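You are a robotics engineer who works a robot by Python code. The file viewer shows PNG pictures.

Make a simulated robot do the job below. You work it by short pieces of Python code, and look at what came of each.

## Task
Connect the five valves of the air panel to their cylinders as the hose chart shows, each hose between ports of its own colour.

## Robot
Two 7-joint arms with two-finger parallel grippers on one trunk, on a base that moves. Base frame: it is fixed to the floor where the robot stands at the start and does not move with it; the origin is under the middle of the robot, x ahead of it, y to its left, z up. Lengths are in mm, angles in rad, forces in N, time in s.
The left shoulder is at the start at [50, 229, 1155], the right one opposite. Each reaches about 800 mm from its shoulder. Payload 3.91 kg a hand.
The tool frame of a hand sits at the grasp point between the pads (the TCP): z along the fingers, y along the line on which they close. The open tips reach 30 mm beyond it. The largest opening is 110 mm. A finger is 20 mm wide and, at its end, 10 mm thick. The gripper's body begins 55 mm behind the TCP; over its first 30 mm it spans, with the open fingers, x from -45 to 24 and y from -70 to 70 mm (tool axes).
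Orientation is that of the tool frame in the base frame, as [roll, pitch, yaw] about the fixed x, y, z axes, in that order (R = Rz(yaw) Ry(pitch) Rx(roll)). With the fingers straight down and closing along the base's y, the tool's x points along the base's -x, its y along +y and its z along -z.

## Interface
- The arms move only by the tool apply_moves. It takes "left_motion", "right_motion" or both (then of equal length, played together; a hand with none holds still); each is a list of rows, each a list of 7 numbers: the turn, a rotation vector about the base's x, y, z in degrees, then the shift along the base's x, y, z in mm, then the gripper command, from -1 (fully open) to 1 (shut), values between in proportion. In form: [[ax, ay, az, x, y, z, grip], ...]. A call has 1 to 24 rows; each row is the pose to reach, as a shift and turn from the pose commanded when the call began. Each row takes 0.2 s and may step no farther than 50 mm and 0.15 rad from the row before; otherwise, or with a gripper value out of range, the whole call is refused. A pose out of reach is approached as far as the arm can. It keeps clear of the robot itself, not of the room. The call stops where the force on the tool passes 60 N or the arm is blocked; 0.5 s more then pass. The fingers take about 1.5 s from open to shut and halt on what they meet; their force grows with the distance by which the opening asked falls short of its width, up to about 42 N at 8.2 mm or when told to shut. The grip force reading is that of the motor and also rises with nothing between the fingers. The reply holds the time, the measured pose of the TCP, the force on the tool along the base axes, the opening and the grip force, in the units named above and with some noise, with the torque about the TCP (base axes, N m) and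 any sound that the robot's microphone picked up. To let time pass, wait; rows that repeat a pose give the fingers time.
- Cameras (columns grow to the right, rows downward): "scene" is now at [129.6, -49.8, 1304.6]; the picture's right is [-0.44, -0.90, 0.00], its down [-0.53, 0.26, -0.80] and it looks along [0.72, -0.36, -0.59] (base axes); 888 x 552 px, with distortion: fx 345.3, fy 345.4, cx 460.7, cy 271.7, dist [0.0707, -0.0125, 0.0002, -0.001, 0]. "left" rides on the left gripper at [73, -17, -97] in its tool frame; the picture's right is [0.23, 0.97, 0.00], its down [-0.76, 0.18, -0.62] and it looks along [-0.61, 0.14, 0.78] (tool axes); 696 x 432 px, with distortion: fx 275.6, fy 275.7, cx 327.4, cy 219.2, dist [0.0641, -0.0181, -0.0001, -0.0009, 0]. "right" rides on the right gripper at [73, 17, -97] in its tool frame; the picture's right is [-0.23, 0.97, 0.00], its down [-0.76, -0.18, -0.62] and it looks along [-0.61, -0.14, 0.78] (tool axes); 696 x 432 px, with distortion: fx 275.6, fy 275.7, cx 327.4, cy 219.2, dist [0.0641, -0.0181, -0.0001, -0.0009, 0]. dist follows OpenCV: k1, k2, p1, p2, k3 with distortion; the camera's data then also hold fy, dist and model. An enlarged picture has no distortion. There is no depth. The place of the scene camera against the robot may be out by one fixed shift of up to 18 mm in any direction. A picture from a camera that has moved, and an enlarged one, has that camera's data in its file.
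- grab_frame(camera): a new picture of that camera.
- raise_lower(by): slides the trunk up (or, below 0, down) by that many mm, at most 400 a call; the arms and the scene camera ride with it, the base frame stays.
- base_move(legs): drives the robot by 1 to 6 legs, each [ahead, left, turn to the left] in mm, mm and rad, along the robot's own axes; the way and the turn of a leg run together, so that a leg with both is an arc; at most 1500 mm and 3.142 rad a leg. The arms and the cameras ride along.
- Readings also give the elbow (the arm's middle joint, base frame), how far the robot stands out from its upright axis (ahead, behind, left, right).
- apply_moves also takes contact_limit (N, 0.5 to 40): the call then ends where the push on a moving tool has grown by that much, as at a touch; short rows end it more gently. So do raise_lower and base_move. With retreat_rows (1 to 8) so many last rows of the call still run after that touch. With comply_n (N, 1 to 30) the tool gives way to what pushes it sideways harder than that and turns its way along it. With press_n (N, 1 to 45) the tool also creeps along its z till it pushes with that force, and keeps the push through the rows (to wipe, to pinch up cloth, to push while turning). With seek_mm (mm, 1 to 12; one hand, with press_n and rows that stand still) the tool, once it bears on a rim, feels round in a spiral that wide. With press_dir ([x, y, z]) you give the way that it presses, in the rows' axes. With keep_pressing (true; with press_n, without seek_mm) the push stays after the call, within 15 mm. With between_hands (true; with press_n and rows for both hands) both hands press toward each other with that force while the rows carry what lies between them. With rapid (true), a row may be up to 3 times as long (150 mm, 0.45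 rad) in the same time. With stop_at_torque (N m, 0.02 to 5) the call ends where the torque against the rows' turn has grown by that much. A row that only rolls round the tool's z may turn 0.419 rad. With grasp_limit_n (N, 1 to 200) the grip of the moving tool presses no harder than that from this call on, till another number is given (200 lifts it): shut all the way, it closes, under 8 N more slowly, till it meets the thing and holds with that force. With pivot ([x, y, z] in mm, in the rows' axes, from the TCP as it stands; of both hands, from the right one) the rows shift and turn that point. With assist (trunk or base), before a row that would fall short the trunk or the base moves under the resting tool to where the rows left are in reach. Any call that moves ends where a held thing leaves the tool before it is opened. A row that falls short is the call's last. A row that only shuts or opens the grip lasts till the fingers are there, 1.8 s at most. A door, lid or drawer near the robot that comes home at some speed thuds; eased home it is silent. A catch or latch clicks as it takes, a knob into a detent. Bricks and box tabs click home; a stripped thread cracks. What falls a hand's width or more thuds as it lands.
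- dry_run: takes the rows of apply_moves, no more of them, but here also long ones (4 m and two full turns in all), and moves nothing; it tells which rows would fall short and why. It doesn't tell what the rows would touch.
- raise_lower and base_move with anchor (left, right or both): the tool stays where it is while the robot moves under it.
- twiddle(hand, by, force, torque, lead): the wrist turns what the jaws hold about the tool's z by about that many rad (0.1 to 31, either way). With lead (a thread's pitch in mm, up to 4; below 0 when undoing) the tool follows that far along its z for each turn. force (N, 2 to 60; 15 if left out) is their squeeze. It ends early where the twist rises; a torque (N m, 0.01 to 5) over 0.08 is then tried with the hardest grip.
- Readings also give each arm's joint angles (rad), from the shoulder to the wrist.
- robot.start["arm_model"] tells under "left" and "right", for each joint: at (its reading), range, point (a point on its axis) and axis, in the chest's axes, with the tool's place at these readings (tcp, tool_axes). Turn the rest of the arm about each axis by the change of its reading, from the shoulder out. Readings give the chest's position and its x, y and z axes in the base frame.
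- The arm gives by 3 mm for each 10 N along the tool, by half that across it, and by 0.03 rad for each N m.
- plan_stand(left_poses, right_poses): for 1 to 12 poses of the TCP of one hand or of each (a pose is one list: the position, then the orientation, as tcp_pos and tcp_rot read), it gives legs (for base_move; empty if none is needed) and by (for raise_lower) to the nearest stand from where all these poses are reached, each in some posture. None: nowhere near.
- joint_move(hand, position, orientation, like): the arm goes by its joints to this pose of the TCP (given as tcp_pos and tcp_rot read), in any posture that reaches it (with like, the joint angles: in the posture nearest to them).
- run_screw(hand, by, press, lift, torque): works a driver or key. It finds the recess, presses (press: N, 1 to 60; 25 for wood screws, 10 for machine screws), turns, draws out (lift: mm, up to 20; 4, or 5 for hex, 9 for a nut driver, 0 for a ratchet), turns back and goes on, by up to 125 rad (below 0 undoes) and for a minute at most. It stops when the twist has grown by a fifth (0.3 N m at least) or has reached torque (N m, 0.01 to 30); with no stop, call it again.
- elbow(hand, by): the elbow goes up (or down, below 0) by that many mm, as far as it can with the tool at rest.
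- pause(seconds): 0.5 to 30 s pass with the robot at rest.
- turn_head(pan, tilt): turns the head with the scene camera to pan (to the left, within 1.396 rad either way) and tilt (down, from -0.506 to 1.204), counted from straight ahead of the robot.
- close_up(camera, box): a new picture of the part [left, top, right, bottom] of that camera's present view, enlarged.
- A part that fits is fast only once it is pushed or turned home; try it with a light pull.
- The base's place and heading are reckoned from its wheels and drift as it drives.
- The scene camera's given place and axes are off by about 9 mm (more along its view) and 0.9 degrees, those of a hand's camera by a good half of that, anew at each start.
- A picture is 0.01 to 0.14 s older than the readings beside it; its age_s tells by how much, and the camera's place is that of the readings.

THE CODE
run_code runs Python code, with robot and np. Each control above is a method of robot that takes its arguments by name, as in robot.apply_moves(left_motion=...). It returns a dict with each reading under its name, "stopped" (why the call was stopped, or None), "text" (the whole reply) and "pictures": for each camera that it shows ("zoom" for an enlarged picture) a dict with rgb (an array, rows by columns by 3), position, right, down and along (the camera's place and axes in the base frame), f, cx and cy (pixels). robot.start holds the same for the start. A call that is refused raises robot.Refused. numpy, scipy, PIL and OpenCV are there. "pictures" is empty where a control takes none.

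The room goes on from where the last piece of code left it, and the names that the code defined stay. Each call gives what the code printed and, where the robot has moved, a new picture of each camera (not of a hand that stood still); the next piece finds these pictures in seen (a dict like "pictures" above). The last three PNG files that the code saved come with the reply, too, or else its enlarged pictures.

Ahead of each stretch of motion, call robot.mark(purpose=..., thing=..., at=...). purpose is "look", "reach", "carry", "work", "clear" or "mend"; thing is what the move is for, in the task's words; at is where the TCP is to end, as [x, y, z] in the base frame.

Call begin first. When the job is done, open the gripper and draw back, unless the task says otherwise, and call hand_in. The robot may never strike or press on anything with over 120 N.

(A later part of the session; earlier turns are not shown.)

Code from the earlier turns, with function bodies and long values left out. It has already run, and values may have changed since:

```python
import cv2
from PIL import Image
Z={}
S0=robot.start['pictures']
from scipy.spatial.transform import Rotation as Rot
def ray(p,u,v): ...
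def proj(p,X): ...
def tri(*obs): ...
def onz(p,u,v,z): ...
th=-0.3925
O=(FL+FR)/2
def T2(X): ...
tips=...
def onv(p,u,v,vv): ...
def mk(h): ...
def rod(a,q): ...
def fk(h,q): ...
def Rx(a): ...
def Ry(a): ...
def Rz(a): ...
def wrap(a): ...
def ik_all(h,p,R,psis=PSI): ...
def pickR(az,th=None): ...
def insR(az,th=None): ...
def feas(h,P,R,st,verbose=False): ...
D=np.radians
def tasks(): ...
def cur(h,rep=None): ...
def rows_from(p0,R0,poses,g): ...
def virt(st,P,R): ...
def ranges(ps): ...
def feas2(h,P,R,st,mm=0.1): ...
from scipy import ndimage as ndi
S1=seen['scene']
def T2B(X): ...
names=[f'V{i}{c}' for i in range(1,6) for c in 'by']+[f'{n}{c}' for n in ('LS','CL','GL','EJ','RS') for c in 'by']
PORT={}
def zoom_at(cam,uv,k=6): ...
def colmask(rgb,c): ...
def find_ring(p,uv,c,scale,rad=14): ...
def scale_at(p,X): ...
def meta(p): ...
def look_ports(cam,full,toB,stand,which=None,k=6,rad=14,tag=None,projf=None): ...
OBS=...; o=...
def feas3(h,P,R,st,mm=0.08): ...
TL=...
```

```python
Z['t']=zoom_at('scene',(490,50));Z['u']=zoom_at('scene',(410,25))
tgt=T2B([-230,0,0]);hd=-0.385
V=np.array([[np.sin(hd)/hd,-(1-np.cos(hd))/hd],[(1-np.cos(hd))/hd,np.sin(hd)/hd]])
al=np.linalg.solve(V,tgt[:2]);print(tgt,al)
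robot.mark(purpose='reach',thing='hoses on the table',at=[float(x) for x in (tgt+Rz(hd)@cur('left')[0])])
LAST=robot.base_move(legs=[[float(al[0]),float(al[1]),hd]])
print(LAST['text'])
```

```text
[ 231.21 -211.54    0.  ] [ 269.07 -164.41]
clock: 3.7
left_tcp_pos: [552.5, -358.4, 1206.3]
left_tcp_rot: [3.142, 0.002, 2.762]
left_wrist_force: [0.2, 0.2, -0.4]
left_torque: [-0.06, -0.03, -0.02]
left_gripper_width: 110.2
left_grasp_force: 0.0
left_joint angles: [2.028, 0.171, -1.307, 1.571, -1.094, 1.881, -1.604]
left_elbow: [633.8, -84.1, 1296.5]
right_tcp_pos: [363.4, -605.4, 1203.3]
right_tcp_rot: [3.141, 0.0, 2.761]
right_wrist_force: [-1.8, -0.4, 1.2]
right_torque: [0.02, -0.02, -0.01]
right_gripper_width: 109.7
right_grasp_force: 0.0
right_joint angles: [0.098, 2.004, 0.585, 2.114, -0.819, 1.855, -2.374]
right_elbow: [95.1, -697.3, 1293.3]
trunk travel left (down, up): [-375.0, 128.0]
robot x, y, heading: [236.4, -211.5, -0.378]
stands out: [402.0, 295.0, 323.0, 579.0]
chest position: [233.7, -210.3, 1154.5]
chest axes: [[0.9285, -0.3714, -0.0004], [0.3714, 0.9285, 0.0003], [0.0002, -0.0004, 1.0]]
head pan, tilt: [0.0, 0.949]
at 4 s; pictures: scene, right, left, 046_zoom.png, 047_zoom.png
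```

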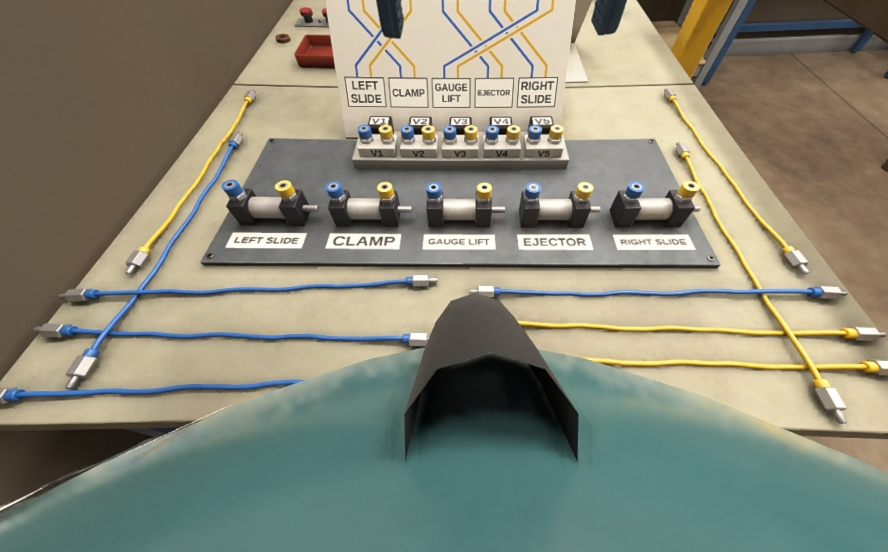

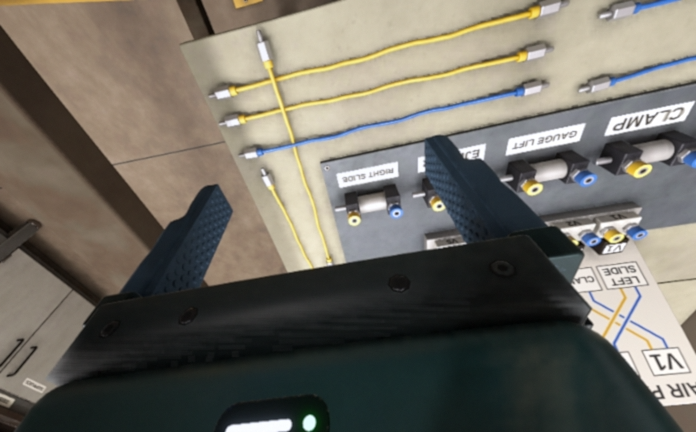

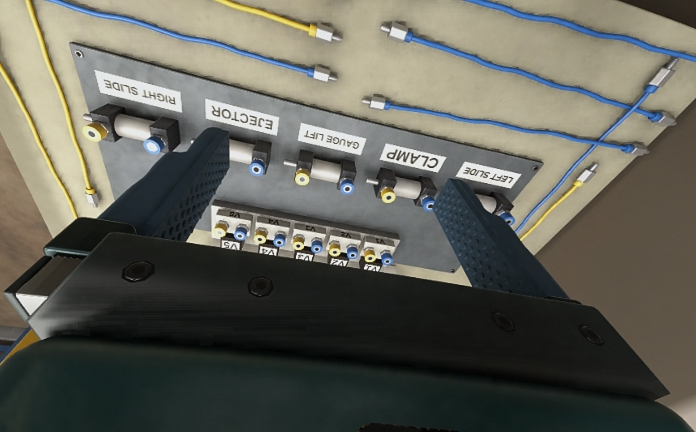

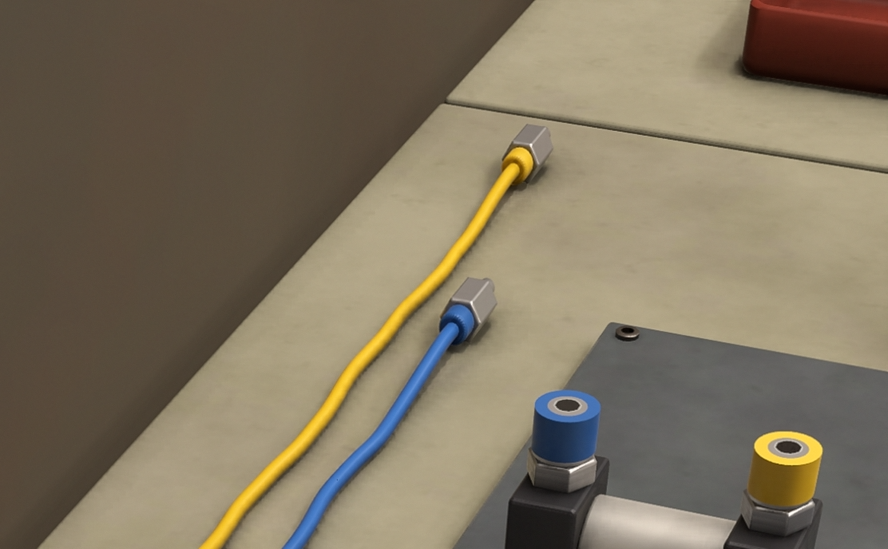

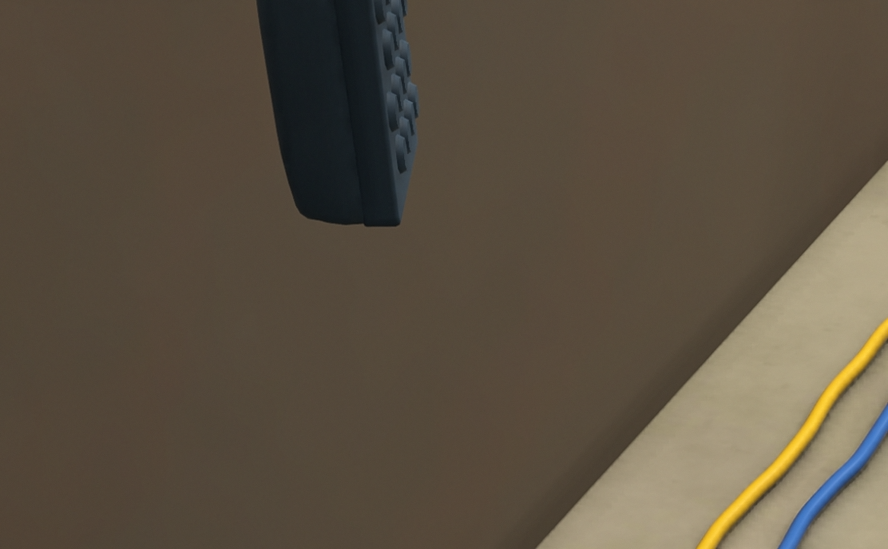

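```python
S2=dict(seen)
for i,n in enumerate(names[:10]): PORT[n]=np.array([480,171-38*i,915.])
for i,n in enumerate(names[10:]): PORT[n]=np.array([327,345-76.6*i,915.])
for cam in ('scene','left','right'):
    o,pics=look_ports(cam,S2[cam],T2B,1,rad=30,tag=cam+'2')
    print(cam,[(x['id'],round(x['d']),T2(onz(x['p'],*x['uv'],915))[:2].round().tolist()) for x in o]);OBS+=o
```

```text
scene [('V1b', 21, [457.0, 183.0]), ('V1y', 20, [457.0, 145.0]), ('V2b', 19, [457.0, 107.0]), ('V2y', 19, [458.0, 69.0]), ('V3b', 18, [458.0, 31.0]), ('V3y', 17, [459.0, -7.0]), ('V4b', 16, [459.0, -45.0]), ('V4y', 16, [460.0, -83.0]), ('V5b', 15, [460.0, -121.0]), ('V5y', 14, [460.0, -159.0]), ('LSb', 25, [303.0, 355.0]), ('LSy', 23, [304.0, 278.0]), ('CLb', 23, [304.0, 204.0]), ('CLy', 20, [305.0, 126.0]), ('GLb', 20, [306.0, 51.0]), ('GLy', 17, [306.0, -27.0]), ('EJb', 17, [307.0, -102.0]), ('EJy', 15, [308.0, -180.0]), ('RSb', 14, [308.0, -256.0]), ('RSy', 13, [309.0, -335.0])]
left []
right []
at 4 s; pictures: 070_zoom.png, 071_zoom.png, 072_zoom.png
```

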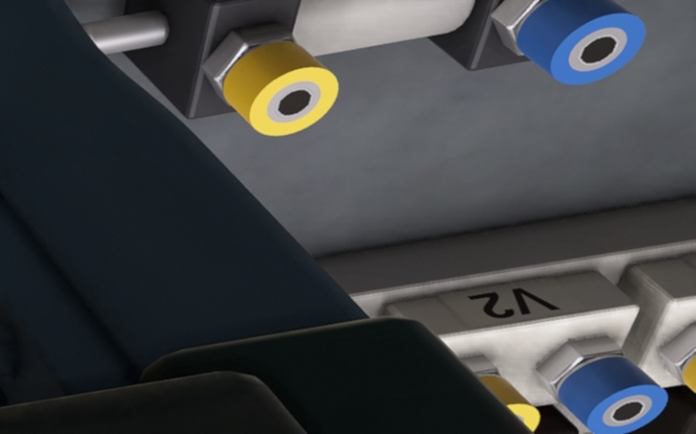

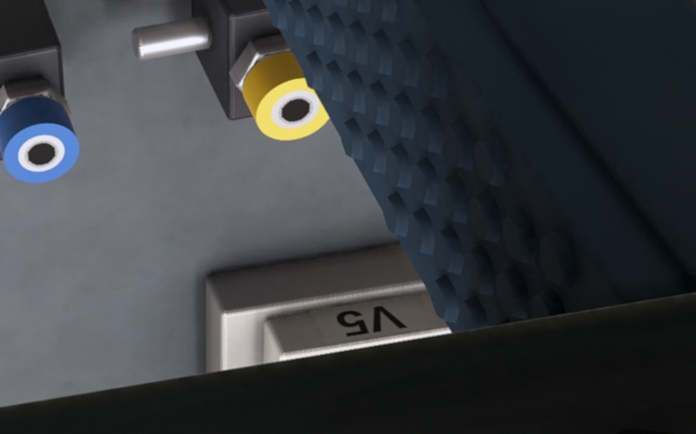

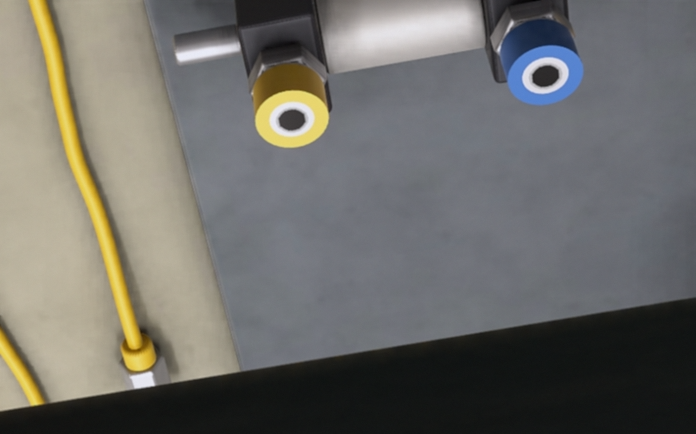

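```python
def find_ring(p,uv,c,scale,rad=14):
    H,W=p['rgb'].shape[:2];r=int(scale*(rad+14))
    x0,y0=int(uv[0])-r,int(uv[1])-r
    if not(scale*6<uv[0]<W-scale*6 and scale*6<uv[1]<H-scale*6):return None
    x0=max(x0,0);y0=max(y0,0);x1=min(int(uv[0])+r,W);y1=min(int(uv[1])+r,H)
    sub=p['rgb'][y0:y1,x0:x1]
    k=4 if scale<6 else 2
    a=cv2.resize(sub.astype(np.float32),None,fx=k,fy=k,interpolation=cv2.INTER_CUBIC)
    a=cv2.GaussianBlur(a,(0,0),2)
    m=(a[...,2]-a[...,0]) if c=='b' else ((a[...,0]+a[...,1])/2-a[...,2])
    top=np.percentile(m,99)
    if top<25:return None
    M=m>0.5*top
    holes=ndi.binary_fill_holes(M)&~M
    L,n=ndi.label(holes);best=None
    for i in range(1,n+1):
        ys,xs=np.nonzero(L==i);A=len(xs)/(k*scale)**2
        if A<25 or A>330:continue
        cc=np.array([(xs.mean()+.5)/k-.5+x0,(ys.mean()+.5)/k-.5+y0])
        ev=np.sqrt(np.linalg.eigvalsh(np.cov(xs,ys)))*4/(k*scale)
        fill=A/(np.pi/4*ev[0]*ev[1])
        d=np.linalg.norm(cc-uv)/scale
        if d<rad and fill>0.985 and ev[1]>12 and (best is None or d<best[1]):best=(cc,d,ev)
    return best
for i,n in enumerate(names[:10]): PORT[n]=np.array([465,178-38*i,912.])
for i,n in enumerate(names[10:]): PORT[n]=np.array([312,352-76.6*i,912.])
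for cam in ('left','right'):
    o,pics=look_ports(cam,S2[cam],T2B,1,rad=30,tag=cam+'2')
    print(cam,[(x['id'],round(x['d']),T2(onz(x['p'],*x['uv'],915))[:2].round().tolist()) for x in o]);OBS+=o
from scipy.optimize import least_squares
CAMS=['scene','left','right']
def camR(p): return np.stack([p['right'],p['down'],p['along']],1)
class Cal: pass
CAL=Cal();CAL.cam={c:np.zeros(6) for c in CAMS};CAL.shift=np.zeros(3);CAL.st0=np.zeros(3);CAL.tag={}
HEAD={0:0.0,1:-0.380}
def fixcam(p,cam,stand=1,cal=None,tag=None):
    cal=cal or CAL;e=cal.cam[cam];R=camR(p)
    pos=np.array(p['position'])+R@e[:3];R2=R@Rot.from_rotvec(e[3:]).as_matrix()
    if cam=='scene': pos=pos+Rz(HEAD[stand])@cal.shift
    if tag in cal.tag:
        t=cal.tag[tag];pos=pos+t[:3];R2=Rot.from_rotvec(t[3:]).as_matrix()@R2
    if stand==0:
        Q=Rz(cal.st0[2]);pos=Q@pos+np.array([cal.st0[0],cal.st0[1],0]);R2=Q@R2
    q=dict(p);q.update(position=pos,right=R2[:,0],down=R2[:,1],along=R2[:,2]);return q
LM={}   # free landmarks (table frame)
ANCH=[] # (port name, xyz table frame, sigma xyz)
def port_model(g):
    u0,v0,a,zv,zc,du,vc,sv,sc,dy=g;P={}
    for i,n in enumerate(names[:10]):P[n]=np.array([0,(4.5-i)*sv,zv])
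    for i,n in enumerate(names[10:]):P[n]=np.array([-du,vc+(2-i//2)*sc+(0.5-i%2)*dy,zc])
    Q=Rz(a);return {n:Q@x+np.array([u0,v0,0]) for n,x in P.items()}
G=np.array([465,8,0.008,912,912,152,0,38,153,78.])
def BA(verbose=True):
    global G,PORT
    tags=sorted(set(o['tag'] for o in OBS));lms=sorted(LM)
    def unpack(x):
        c=Cal();c.cam={k:x[10+6*i:16+6*i] for i,k in enumerate(CAMS)};c.shift=x[28:31];c.st0=x[31:34]
        c.tag={t:x[34+6*i:40+6*i] for i,t in enumerate(tags)};k=34+6*len(tags)
        P=port_model(x[:10]);P.update({n:x[k+3*i:k+3*i+3] for i,n in enumerate(lms)})
        return c,P
    x0=np.concatenate([G]+[CAL.cam[k] for k in CAMS]+[CAL.shift,CAL.st0]+[CAL.tag.get(t,np.zeros(6)) for t in tags]+[LM[n] for n in lms])
    grp={}
    for o in OBS:
        p=o['p'];d=ray(dict(p,right=np.array([1.,0,0]),down=np.array([0,1.,0]),along=np.array([0,0,1.])),*o['uv'])[1]
        grp.setdefault((o['tag'],tuple(np.round(p['position'],3))),[]).append((o,d[:2]/d[2]))
    def res(x,detail=False):
        c,P=unpack(x);r=[];det=[]
        for key,L in grp.items():
            o=L[0][0];q=fixcam(o['p'],o['cam'],o['stand'],c,o['tag'])
            X=(T2B(np.array([P[a['id']] for a,_ in L]))-q['position'])@camR(q)
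            e=X[:,:2]/X[:,2:]-np.array([m for _,m in L]);sg=np.array([a.get('sig',0.0004) for a,_ in L])
            r.append((e/sg[:,None]).ravel());det.append((key[0],[a['id'] for a,_ in L],e*X[:,2:]))
        if detail:return det
        for k in CAMS:
            s=(6,0.01) if k=='scene' else (3.5,0.006)
            r.append(c.cam[k][:3]/s[0]);r.append(c.cam[k][3:]/s[1])
        r.append(c.shift/8);r.append(c.st0/np.array([20,20,0.03]))
        for t in tags:r.append(c.tag[t][:3]/0.5);r.append(c.tag[t][3:]/0.0012)
        for n,X,s in ANCH:r.append((P[n]-X)/s)
        return np.concatenate(r)
    xs=np.ones(len(x0));s=least_squares(res,x0,loss='soft_l1',f_scale=2,x_scale='jac')
    c,P=unpack(s.x);CAL.__dict__.update(c.__dict__);G=s.x[:10];PORT={n:P[n] for n in names}
    for n in lms:LM[n]=P[n]
    C=np.linalg.inv(s.jac.T@s.jac);sd=np.sqrt(np.diag(C))
    print('G',G.round(3),'\nsd',sd[:10].round(2),'cost',round(s.cost,1),len(s.fun))
    if verbose:
        for k in CAMS:print(k,CAL.cam[k][:3],np.degrees(CAL.cam[k][3:]))
        print('shift',CAL.shift,'st0',CAL.st0[:2],np.degrees(CAL.st0[2]))
        for t,ids,e in res(s.x,True):
            n=np.linalg.norm(e,axis=1);print(t,len(ids),'rms',n.std().round(2),n.mean().round(2),'worst',ids[n.argmax()],n.max().round(2),CAL.tag[t][:3],np.degrees(CAL.tag[t][3:]))
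BA()
```

```text
left [('V3y', 30, [430.0, 4.0]), ('V4b', 29, [430.0, -33.0]), ('V4y', 29, [430.0, -70.0]), ('V5b', 28, [430.0, -107.0]), ('V5y', 28, [430.0, -144.0]), ('GLy', 29, [281.0, -16.0]), ('EJb', 30, [282.0, -89.0]), ('RSb', 28, [282.0, -238.0]), ('RSy', 27, [282.0, -314.0])]
right [('CLy', 28, [282.0, 121.0]), ('GLb', 30, [282.0, 50.0]), ('GLy', 29, [282.0, -25.0]), ('RSb', 30, [283.0, -242.0]), ('RSy', 28, [284.0, -317.0])]
G [426.85  18.41   0.   919.03 919.24 145.9    0.02  36.4  146.53  74.78] 
sd [7.85 4.29 0.   7.14 7.13 2.49 0.09 0.6  2.41 1.23] cost 4.8 204
scene [-2.1   3.36  2.68] [-0.12 -0.34  0.24]
left [-3.62  0.64  3.64] [-0.02 -0.05  0.11]
right [ 1.74 -0.03 -5.05] [0.03 0.23 0.17]
shift [-5.56  2.02 -5.83] st0 [-3.78  4.54] 0.2379320074771915
s1 19 rms 0.02 0.03 worst RSb 0.07 [-0.04  0.05 -0.01] [-0.01  0.    0.01]
s0 18 rms 0.01 0.03 worst V1b 0.05 [ 0.01 -0.01  0.03] [ 0.03 -0.02 -0.  ]
left0 1 rms 0.0 0.01 worst GLy 0.01 [ 0.03 -0.03  0.07] [-0.01 -0.01 -0.  ]
scene2 20 rms 0.03 0.03 worst V5y 0.11 [ 0.   -0.03 -0.04] [-0.01  0.01  0.01]
left2 9 rms 0.02 0.03 worst EJb 0.08 [ 0.03 -0.03 -0.11] [ 0.02  0.01 -0.  ]
right2 5 rms 0.01 0.03 worst RSy 0.04 [-0.02  0.06  0.07] [ 0.01 -0.01  0.  ]
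at 4 s; pictures: 085_zoom.png, 086_zoom.png, 087_zoom.png
```

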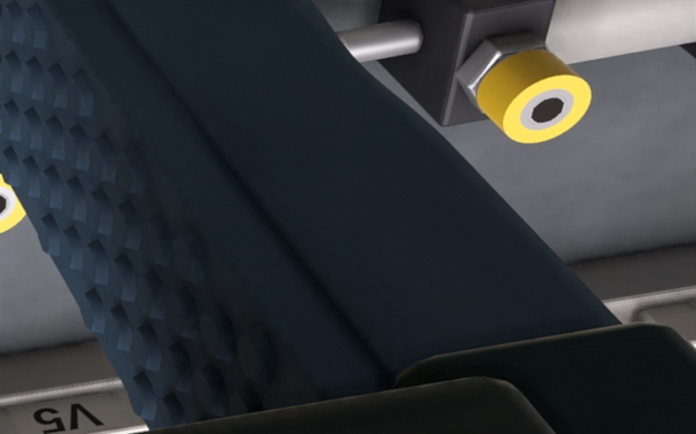

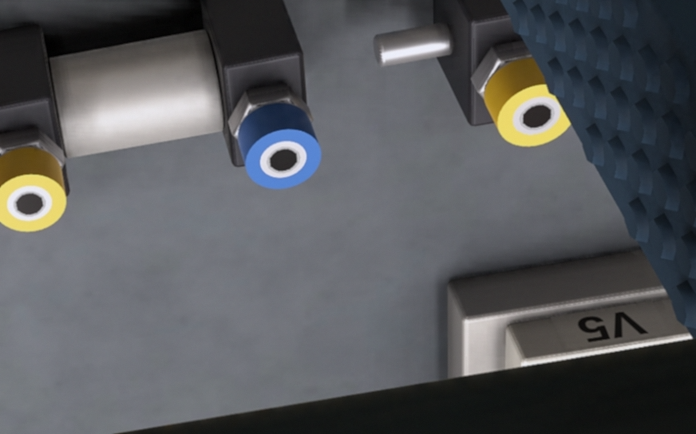

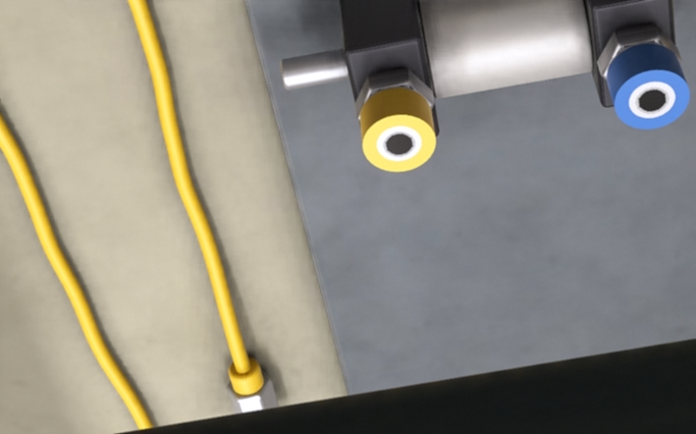

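```python
from PIL import ImageDraw
def bright(rgb,g=0.55): return (255*(rgb/255.)**g).astype(np.uint8)
def toolpts(h,X,rep=None):
    p,R=cur(h,rep);return np.atleast_2d(X)@R.T+p
FZ={}
ims=[]
for h in ('left','right'):
    w=LAST[h+'_gripper_width']/2;row=[]
    for s in (-1,1):
        pts=toolpts(h,[[10,s*w,30],[-10,s*w,30],[10,s*(w+10),30],[10,s*w,0],[-10,s*w,0]])
        p=zoom_at(h,proj(S2[h],pts[:3]).mean(0)+[0,12]);FZ[h,s]=p
        im=Image.fromarray(bright(p['rgb']));d=ImageDraw.Draw(im)
        uv=proj(fixcam(p,h),pts);print(h,s,uv.round(1).tolist())
        for u,v in uv:d.ellipse([u-2,v-2,u+2,v+2],fill='red')
        row.append(np.array(im))
    hh=min(x.shape[0] for x in row)
    Image.fromarray(np.concatenate([x[:hh] for x in row],1)).save(f'fing_{h}.png')
```

```text
left -1 [[419.8, 60.2], [419.7, 284.6], [285.6, 31.6], [282.6, 241.2], [296.6, 491.8]]
left 1 [[407.9, 63.6], [307.4, 243.8], [512.4, 85.8], [540.8, 274.7], [410.6, 467.4]]
right -1 [[340.2, 88.9], [433.4, 258.0], [240.3, 110.2], [225.2, 294.0], [343.9, 473.5]]
right 1 [[251.4, 101.8], [254.4, 309.6], [377.0, 75.0], [373.9, 280.6], [365.7, 509.8]]
at 4 s; pictures: fing_left.png, fing_right.png
```

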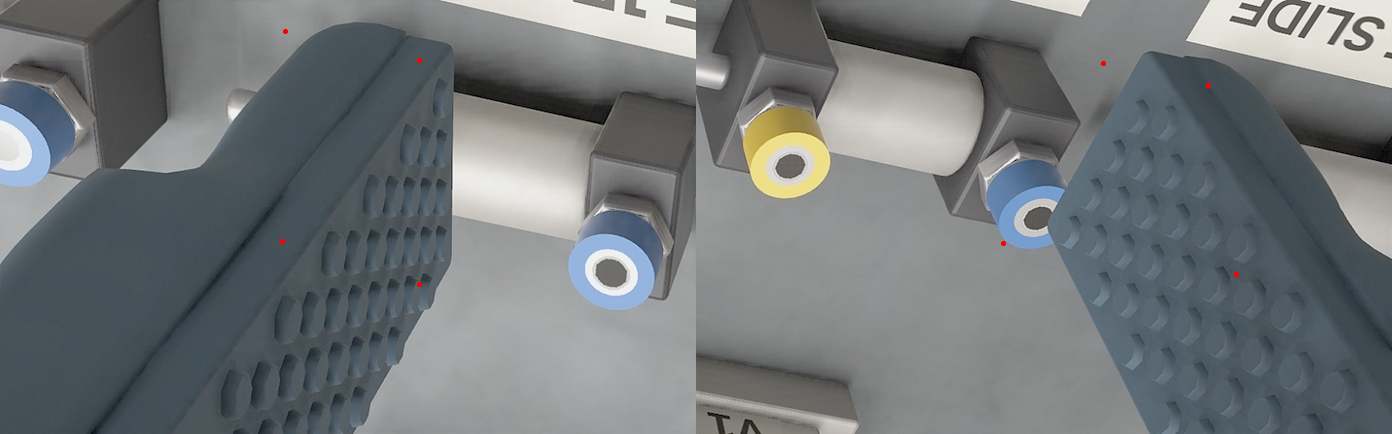

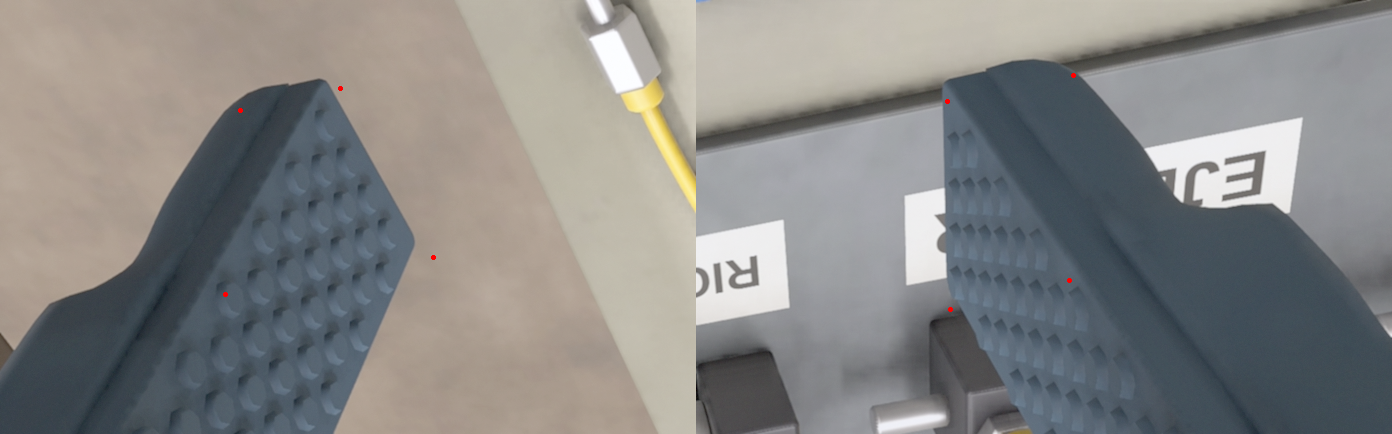

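```python
FOB=[]
for h,s,pts in [('left',-1,[(452,40),(450,268)]),('left',1,[(450,49),(351,224)]),('right',-1,[(325,77),(416,242)]),('right',1,[(248,80),(252,284)])]:
    for sx,uv in zip((1,-1),pts):
        FOB.append(dict(cam=h,p=meta(FZ[h,s]),sx=sx,sy=s,uv=uv,w=LAST[h+'_gripper_width']/2,pose=cur(h),stand=1))
CAL.fing=np.array([10,0.6,30.])
def BA(verbose=True):
    global G,PORT
    tags=sorted(set(o['tag'] for o in OBS));lms=sorted(LM)
    def unpack(x):
        c=Cal();c.cam={k:x[10+6*i:16+6*i] for i,k in enumerate(CAMS)};c.shift=x[28:31];c.st0=x[31:34];c.fing=x[34:37]
        c.tag={t:x[37+6*i:43+6*i] for i,t in enumerate(tags)};k=37+6*len(tags)
        P=port_model(x[:10]);P.update({n:x[k+3*i:k+3*i+3] for i,n in enumerate(lms)})
        return c,P
    x0=np.concatenate([G]+[CAL.cam[k] for k in CAMS]+[CAL.shift,CAL.st0,CAL.fing]+[CAL.tag.get(t,np.zeros(6)) for t in tags]+[LM[n] for n in lms])
    def nrm(o):
        d=ray(dict(o['p'],right=np.array([1.,0,0]),down=np.array([0,1.,0]),along=np.array([0,0,1.])),*o['uv'])[1];return d[:2]/d[2]
    grp={}
    for o in OBS: grp.setdefault((o['tag'],tuple(np.round(o['p']['position'],3))),[]).append((o,nrm(o)))
    fn=[nrm(o) for o in FOB]
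    def res(x,detail=False):
        c,P=unpack(x);r=[];det=[]
        for key,L in grp.items():
            o=L[0][0];q=fixcam(o['p'],o['cam'],o['stand'],c,o['tag'])
            X=(T2B(np.array([P[a['id']] for a,_ in L]))-q['position'])@camR(q)
            e=X[:,:2]/X[:,2:]-np.array([m for _,m in L]);sg=np.array([a.get('sig',0.0003) for a,_ in L])
            r.append((e/sg[:,None]).ravel());det.append((key[0],[a['id'] for a,_ in L],e*X[:,2:]))
        fe=[]
        for o,m in zip(FOB,fn):
            q=fixcam(o['p'],o['cam'],o['stand'],c);p,R=o['pose']
            X=(p+R@np.array([o['sx']*c.fing[0],o['sy']*(o['w']+c.fing[1]),c.fing[2]])-q['position'])@camR(q)
            e=(X[:2]/X[2]-m)*X[2];r.append(e/0.5);fe.append(e)
        if detail:return det,np.array(fe)
        for k in CAMS:
            s=(6,0.01) if k=='scene' else (3.5,0.006)
            r.append(c.cam[k][:3]/s[0]);r.append(c.cam[k][3:]/s[1])
        r.append(c.shift/8);r.append(c.st0/np.array([20,20,0.03]));r.append((c.fing-[10,0.6,30])/[0.7,0.6,0.7])
        for t in tags:r.append(c.tag[t][:3]/0.5);r.append(c.tag[t][3:]/0.0012)
        for n,X,s in ANCH:r.append((P[n]-X)/s)
        return np.concatenate(r)
    s=least_squares(res,x0,loss='soft_l1',f_scale=2,x_scale='jac')
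    c,P=unpack(s.x);CAL.__dict__.update(c.__dict__);G=s.x[:10];PORT={n:P[n] for n in names}
    for n in lms:LM[n]=P[n]
    C=np.linalg.inv(s.jac.T@s.jac);sd=np.sqrt(np.diag(C))
    print('G',G.round(3),np.degrees(G[2]).round(2),'\nsd',sd[:10].round(2),'cost',round(s.cost,1),len(s.fun))
    if verbose:
        for k in CAMS:print(k,CAL.cam[k][:3],np.degrees(CAL.cam[k][3:]))
        print('shift',CAL.shift,'st0',CAL.st0[:2],np.degrees(CAL.st0[2]),'fing',CAL.fing)
        det,fe=res(s.x,True)
        for t,ids,e in det:
            n=np.linalg.norm(e,axis=1);print(t,len(ids),'mean',n.mean().round(2),'worst',ids[n.argmax()],n.max().round(2),CAL.tag[t][:3],np.degrees(CAL.tag[t][3:]))
        print('finger res',np.linalg.norm(fe,axis=1))
BA()
def seek_ports(cam,tag,full=None,rad=12,k=6,which=None):
    full=full or robot.grab_frame(camera=cam)['pictures'][cam]
    o,pics=look_ports(cam,full,T2B,1,which=which,k=k,rad=rad,tag=tag,projf=lambda p,X:proj(fixcam(p,cam),X))
    return o
for cam in ('left','right'):
    OBS[:]=[o for o in OBS if o['tag']!=cam+'2']+seek_ports(cam,cam+'2',S2[cam])
BA()
```

```text
G [424.61  14.54  -0.   923.9  924.06 144.24   0.01  36.   144.93  73.96] -0.11 
sd [2.32 1.17 0.   2.64 2.63 0.74 0.07 0.15 0.6  0.31] cost 7.0 223
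scene [-1.44  3.49  2.08] [-0.12 -0.26  0.33]
left [-6.7   2.12  3.85] [-0.01 -0.11  0.22]
right [ 2.89  1.4  -4.55] [-0.02  0.14  0.29]
shift [-1.43  0.05 -5.24] st0 [-1.92  1.07] 0.23324369943637424 fing [ 9.77  0.58 30.06]
s1 19 mean 0.03 worst RSb 0.07 [-0.05  0.06 -0.01] [-0. -0.  0.]
s0 18 mean 0.01 worst V1b 0.03 [ 0.02 -0.02 -0.03] [ 0.01 -0.01  0.  ]
left0 1 mean 0.01 worst GLy 0.01 [ 0.04 -0.04  0.08] [-0.01 -0.02 -0.  ]
scene2 20 mean 0.03 worst V5y 0.11 [ 0.01 -0.05  0.03] [-0.    0.01  0.  ]
left2 9 mean 0.03 worst EJb 0.06 [-0.01  0.03 -0.09] [ 0.02  0.01 -0.  ]
right2 5 mean 0.02 worst RSb 0.03 [-0.    0.01  0.03] [ 0. -0.  0.]
finger res [0.22 0.32 0.07 0.24 0.2  0.07 0.07 0.17]
G [424.32  14.57  -0.   923.8  923.9  144.07   0.    35.99 144.93  73.97] -0.09 
sd [2.06 1.05 0.   2.35 2.28 0.6  0.06 0.13 0.51 0.27] cost 7.1 243
scene [-1.42  3.5   2.14] [-0.13 -0.27  0.32]
left [-6.72  2.24  3.85] [ 0.04 -0.1   0.2 ]
right [ 2.92  1.44 -4.57] [-0.01  0.13  0.28]
shift [-1.49 -0.08 -5.26] st0 [-2.01  1.16] 0.2278053656986908 fing [ 9.77  0.59 30.06]
s1 19 mean 0.03 worst RSb 0.08 [-0.06  0.06 -0.04] [-0.   -0.01 -0.  ]
s0 18 mean 0.01 worst V1b 0.03 [ 0.02 -0.02 -0.03] [ 0.01 -0.01  0.  ]
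left0 1 mean 0.01 worst GLy 0.01 [ 0.04 -0.04  0.09] [-0.02 -0.02  0.  ]
scene2 20 mean 0.03 worst V5y 0.11 [ 0.02 -0.05  0.05] [-0.    0.01  0.  ]
left2 16 mean 0.02 worst EJb 0.04 [-0.    0.02 -0.09] [ 0.02  0.01 -0.  ]
right2 8 mean 0.02 worst GLy 0.05 [-0.02  0.03  0.02] [ 0. -0. -0.]
finger res [0.2  0.35 0.06 0.25 0.19 0.07 0.07 0.18]
at 4 s; pictures: 104_zoom.png, 105_zoom.png, 106_zoom.png
```

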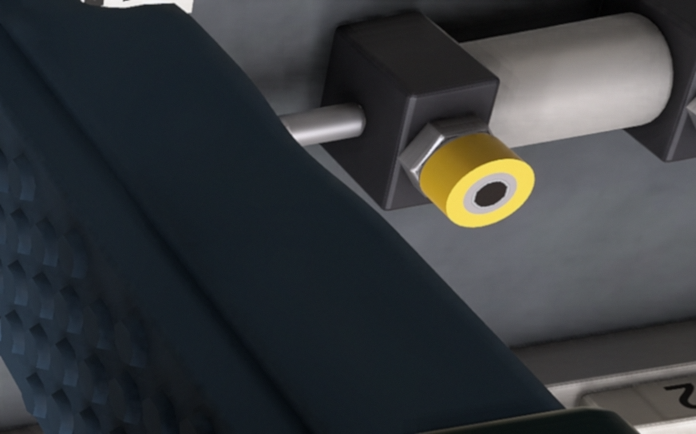

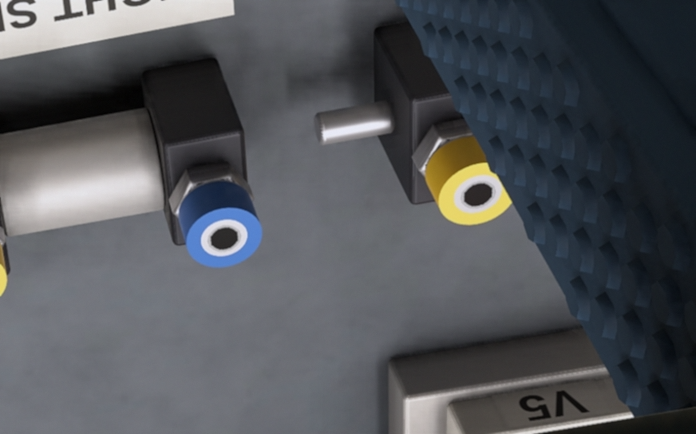

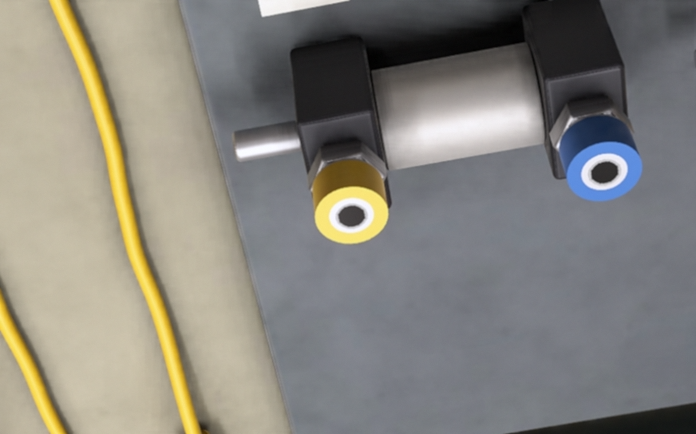

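```python
def fx(p,cam=None,stand=1): return fixcam(p,cam or p['cam'],stand)
def zoomX(cam,X,k=6,full=None):
    full=full or robot.grab_frame(camera=cam)['pictures'][cam]
    return fx(zoom_at(cam,proj(fixcam(full,cam),T2B(X))[0],k))
X=[150,80,864]
PZ=[zoomX(c,X,6,S2[c]) for c in ('scene','left','right')]
for i,p in enumerate(PZ): Image.fromarray(p['rgb']).save(f'p{i}.png')
```

```text
at 4 s; pictures: p0.png, p1.png, p2.png
```

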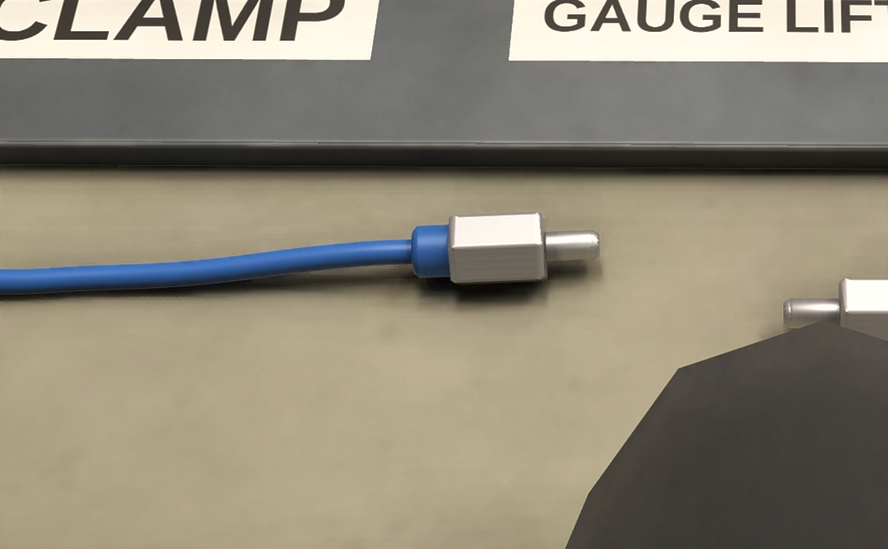

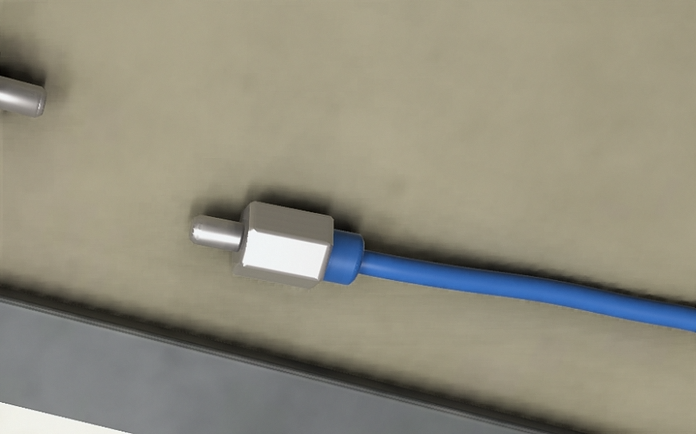

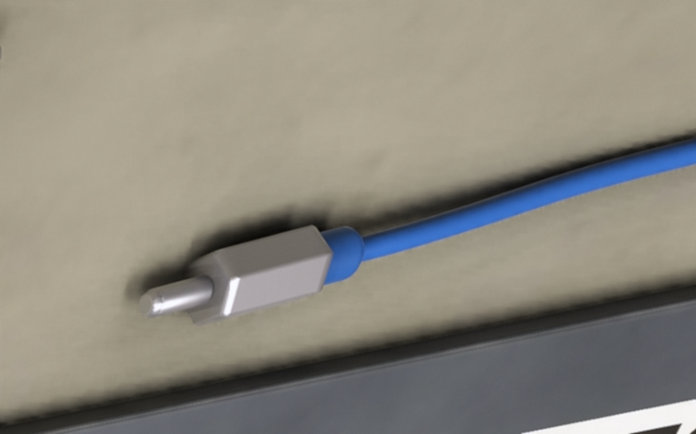

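```python
def triT(*o):
    X,e=tri(*o);return T2(X).round(1),e
print('tip',triT((PZ[0],600,244),(PZ[1],192,229),(PZ[2],149,304)))
print('front',triT((PZ[0],546,246),(PZ[1],241,236),(PZ[2],205,290)))
print('collar end',triT((PZ[0],412,251),(PZ[1],362,262),(PZ[2],350,252)))
zax=862
for u,v in [(600,244),(546,246),(450,250),(412,251),(430,226),(430,277),(570,232),(570,258),(200,264),(200,288),(495,214),(495,283)]:print((u,v),T2(onz(PZ[0],u,v,zax)))
sc2=fixcam(S2['scene'],'scene')
for z in (853,):
    print('corners',T2(onz(fx(Z['a'],'scene',0),64,491,z)),T2(onz(fx(Z['c'],'scene',0),797,453,z)),T2(onz(fx(Z['t'],'scene',0),443,103,z)))
    print('panel',[T2(onz(sc2,u,v,z+7)).round() for u,v in [(201,262),(720,265),(269,139),(654,141)]])
    print('chart foot',T2(onz(sc2,345,137,z)),T2(onz(sc2,565,138,z)))
r0=fixcam(S0['right'],'right',0);l0=fixcam(S0['left'],'left',0)
print('wall floor',T2(onz(r0,500,5,0)),T2(onz(r0,462,85,0)),T2(onz(l0,440,8,0)),T2(onz(l0,362,112,0)))
zp=fx(Z['p'],'right',0);print('post',T2(onz(zp,522,51,8)))
zo=fx(Z['o'],'scene',0)
for vv in (-540,-560): print(vv,onv(zo,888,392,vv),onv(zo,888,320,vv))
W1=zoom_at('left',(400,60),3);W2=zoom_at('scene',(60,230),3);W3=zoom_at('scene',(600,60),3)
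print(T2(LAST['chest position']))
```

```text
tip (array([162.9,  44.5, 857.4]), [0.3, 0.4, 0.3])
front (array([162.2,  57.1, 857.4]), [0.1, 0.1, 0.2])
collar end (array([160.9,  89.2, 856.8]), [0.3, 0.4, 0.1])
(600, 244) [159.55  43.85 862.  ]
(546, 246) [158.92  56.49 862.  ]
(450, 250) [157.67  78.93 862.  ]
(412, 251) [157.35  87.82 862.  ]
(430, 226) [164.47  84.28 862.  ]
(430, 277) [150.1  82.9 862. ]
(570, 232) [162.93  51.09 862.  ]
(570, 258) [155.57  50.67 862.  ]
(200, 264) [153.44 137.01 862.  ]
(200, 288) [146.78 135.94 862.  ]
(495, 214) [168.01  69.18 862.  ]
(495, 283) [148.53  67.66 862.  ]
corners [-21.47 528.2  853.  ] [ -23.25 -495.87  853.  ] [686.74 526.91 853.  ]
panel [array([190., 381., 860.]), array([ 189., -351.,  860.]), array([484., 381., 860.]), array([ 478., -349.,  860.])]
chart foot [506.09 243.93 853.  ] [ 503.49 -190.08  853.  ]
wall floor [-293.    541.09    0.  ] [-25.15 532.8    0.  ] [-453.2   542.52    0.  ] [ -8.68 546.63   0.  ]
post [ -84.85 -553.71    8.  ]
-540 [  -2.19 -540.   1041.28] [  22.57 -540.   1076.94]
-560 [   9.69 -560.   1033.5 ] [  35.21 -560.   1070.25]
[-228.18    2.1  1154.5 ]
at 4 s; pictures: 110_zoom.png, 111_zoom.png, 112_zoom.png
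```

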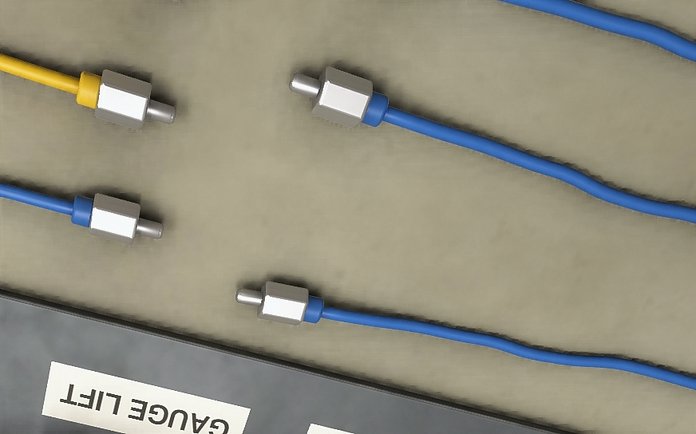

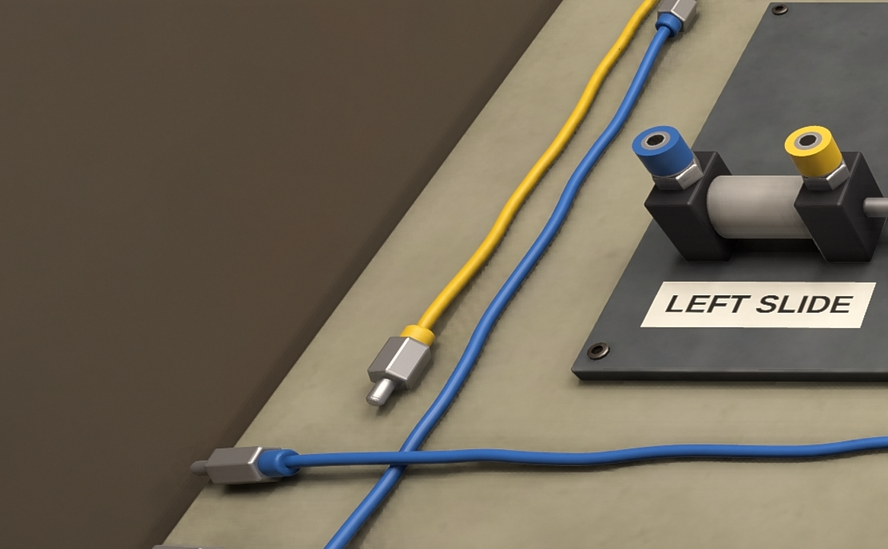

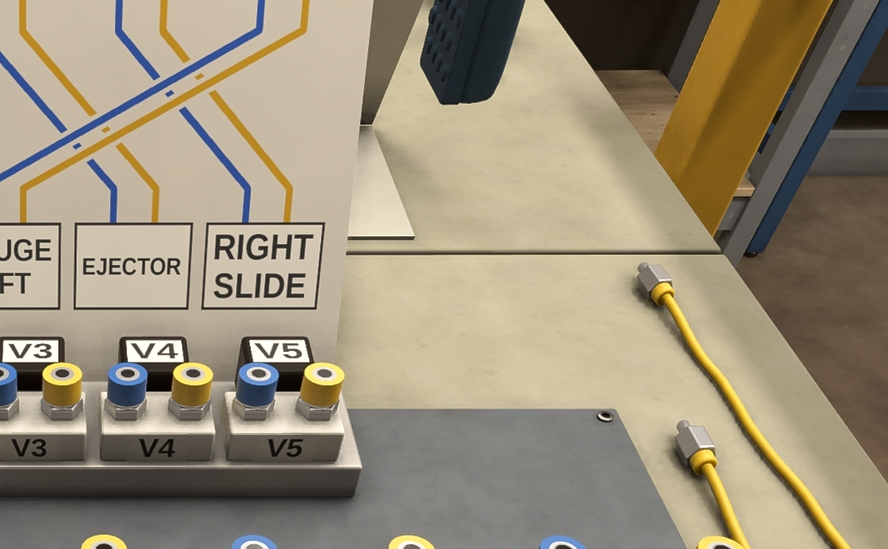

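```python
ZAX=857.3
cams=dict(a='scene',b='scene',c='scene',i='scene',j='scene')
for n,(k,u,v) in tips.items(): print(n,T2(onz(fx(Z[k],'scene',0),u,v,ZAX)).round())
def TLs(t1):
  t1=D(t1);t2=D(50)
  return [('L1o',[132,505,857],pickR(D(90),t1)),('L2o',[85,500,857],pickR(D(90),t1)),('L3o',[10,505,857],pickR(D(90),t1)),('SBn',[40,440,857],pickR(D(180),t1)),('SYLn',[195,462,857],pickR(D(180),t1)),('SYLdrag',[0,440,950],pickR(D(180),t1)),
  ('L1i',[162,68,857],pickR(D(-90),t2)),('L2i',[75,65,857],pickR(D(-90),t2)),('far',[400,440,857],pickR(D(0),t2)),('far2',[490,437,857],pickR(D(0),t2)),
  ('LSb',[280,342,936],insR(D(0),t1)),('LSb-20',[280,342,936],insR(D(-20),t1)),('LSb-40',[280,342,936],insR(D(-40),t1)),('CLb',[280,197,936],insR(D(-30),t1)),('GLb',[280,52,936],insR(D(-30),t1)),('V1b',[424,177,936],insR(D(-40),t2)),('V2b',[424,105,936],insR(D(-40),t2)),('V2y',[424,69,936],insR(D(0),t2)),('V2y',[424,69,936],insR(D(-15),t2))]
for st in [(-228,-85,0,1155),(-228,-85,0,1220)]:
    print('---',st)
    for n,P,R in TLs(70): print(n,feas3('left',P,R,st))
```

```text
L1o [135. 534. 857.]
L1i [162.  44. 857.]
L2o [ 88. 530. 857.]
L2i [ 71.  40. 857.]
L3o [  8. 536. 857.]
L3i [ 23.  46. 857.]
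SBn [ 16. 445. 857.]
SBf [505. 441. 857.]
SYLn [171. 469. 857.]
SYLf [663. 470. 857.]
R1i [143.   1. 857.]
R1o [ 145. -490.  857.]
R2i [ 96.  -6. 857.]
R2o [  88. -498.  857.]
R3i [ 48.  -2. 857.]
R3o [  47. -493.  857.]
SY1n [ -14. -389.  857.]
SY1f [ 476. -391.  857.]
SY2n [ 177. -459.  857.]
SY2f [ 665. -428.  857.]
--- (-228, -85, 0, 1155)
L1o  | + [(40, 100), (110, 125)] @85 [ 1.7 -2.1  1.5 -1.4] E[-167.  447. 1087.] | - [(40, 100), (110, 125)]
L2o  | + [(45, 80), (90, 125)] @80 [ 1.9 -2.2  1.6 -1.5] E[-215.  439. 1066.] | - [(45, 80), (90, 125)]
L3o  | + [(45, 55), (160, 165)] @55 [ 2.  -2.5  1.8 -1.8] E[-271.  374.  967.] | - [(45, 55), (160, 165)]
SBn  | + [(80, 90), (100, 125)] @85 [ 1.7 -1.8  1.8  0.1] E[-186.  447. 1086.]
SYLn  | + [(70, 130)] @85 [ 1.  -1.8  1.8 -0.1] E[ -25.  408. 1095.]
SYLdrag  | + [(90, 105), (165, 165)] @90 [ 1.9 -1.5  1.9  0.1] E[-227.  451. 1153.] | - [(165, 165)]
L1i  | + [(20, 120)] @85 [ 2.  -1.4  1.   2.2] E[ -51.  413. 1065.] | - [(20, 120)]
L2i  | + [(25, 110)] @85 [ 2.3 -1.6  0.9  2.3] E[-113.  433. 1062.] | - [(25, 110)]
far  | + [(0, 50), (125, 130)] @50 [ 1.1 -2.2  1.   2.9] E[ -29.  370. 1002.] | - [(-5, 130)]
far2 far
LSb  | + [(-5, 70), (110, 130)] @70 [ 2.  -2.7  0.5  0.6] E[-214.  411. 1001.] | - [(-5, 25), (55, 100), (110, 130)]
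LSb-20  | + [(-5, 90), (110, 120)] @85 [ 1.8 -1.2  0.3 -0.8] E[-204.  439. 1061.] | - [(-5, 90), (110, 130)]
LSb-40  | + [(-5, 110)] @85 [ 1.5 -0.6  0.7 -1.4] E[-168.  441. 1064.] | - [(-5, 95)]
CLb  | + [(-5, 95), (105, 110)] @85 [ 2.  -2.1  0.2  0.2] E[-155.  438. 1059.] | - [(-5, 65), (90, 110)]
GLb  | + [(-5, 55), (110, 120)] @110 [2.2 2.8 0.7 1.9] E[   6.  394. 1157.] | - [(-5, 15), (45, 120)]
V1b  | + [(-5, 125)] @85 [ 1.3 -1.4  0.7 -0.5] E[  15.  380. 1098.] | - [(-5, 120)]
V2b  | + [(-5, 130)] @85 [ 1.4 -1.6  0.6 -0.2] E[  38.  359. 1097.] | - [(-5, 65), (105, 125)]
V2y  | + [(60, 135)] @85 [ 1.6 -2.6  1.1  1.2] E[  79.  308. 1095.] | - [(10, 135)]
V2y  | + [(25, 130)] @85 [ 1.6 -2.4  0.9  0.9] E[  62.  332. 1095.] | - [(-5, -5), (30, 130)]
--- (-228, -85, 0, 1220)
L1o  | + [(45, 115)] @85 [ 1.6 -2.3  1.4 -1.4] E[-162.  438. 1120.] | - [(-5, 115)]
L2o  | + [(45, 95), (110, 135)] @85 [ 1.8 -2.3  1.4 -1.4] E[-209.  436. 1118.] | - [(-5, 95), (110, 135)]
L3o  | + [(45, 60), (105, 140), (150, 160)] @105 [ 1.9 -2.2  1.2 -1.3] E[-259.  443. 1192.] | - [(-5, 60), (105, 140), (150, 160)]
SBn  | + [(70, 110)] @85 [ 1.6 -1.9  1.7  0.1] E[-181.  438. 1120.]
SYLn  | + [(50, 135)] @85 [ 0.9 -1.8  1.7 -0.2] E[ -16.  393. 1128.] | - [(50, 65)]
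SYLdrag  | + [(85, 120)] @85 [ 1.9 -1.7  1.9  0.1] E[-227.  446. 1164.]
L1i  | + [(10, 125)] @85 [ 1.9 -1.4  0.9  2.1] E[ -52.  401. 1099.] | - [(10, 125)]
L2i  | + [(15, 120)] @85 [ 2.1 -1.6  0.8  2.2] E[-116.  422. 1097.] | - [(15, 120)]
far  | + [(0, 75), (110, 140)] @75 [ 0.9 -1.8  0.7  2.9] E[ -24.  381. 1091.] | - [(-5, 135)]
far2 far
LSb  | + [(-5, 65), (95, 120)] @95 [1.9 2.7 0.4 1.7] E[-179.  441. 1128.] | - [(-5, 35), (60, 120)]
LSb-20  | + [(-5, 115)] @85 [ 1.7 -0.9  0.2 -1.2] E[-197.  428. 1095.] | - [(-5, 90), (105, 120)]
LSb-40  | + [(-5, 125)] @85 [ 1.4 -0.6  0.7 -1.6] E[-158.  429. 1098.] | - [(-5, 90), (125, 125)]
CLb  | + [(-5, 85), (95, 120)] @85 [ 1.9 -2.1  0.1 -0. ] E[-153.  426. 1093.] | - [(-5, 80), (90, 120)]
GLb  | + [(-5, 45), (90, 125)] @90 [2.  2.7 0.6 1.6] E[ -37.  398. 1109.] | - [(-5, 25), (45, 125)]
V1b  | + [(-5, 130)] @85 [ 1.3 -1.4  0.6 -0.6] E[  17.  369. 1131.] | - [(-5, 120)]
V2b  | + [(-5, 130)] @85 [ 1.3 -1.6  0.5 -0.3] E[  38.  349. 1131.] | - [(-5, 125)]
V2y  | + [(75, 135)] @85 [ 1.5 -2.7  1.   1.3] E[  75.  299. 1128.] | - [(5, 135)]
V2y  | + [(30, 130)] @85 [ 1.5 -2.5  0.8  1. ] E[  59.  323. 1128.] | - [(-5, -5), (35, 130)]
at 4 s; pictures: none, as the robot has not moved
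```

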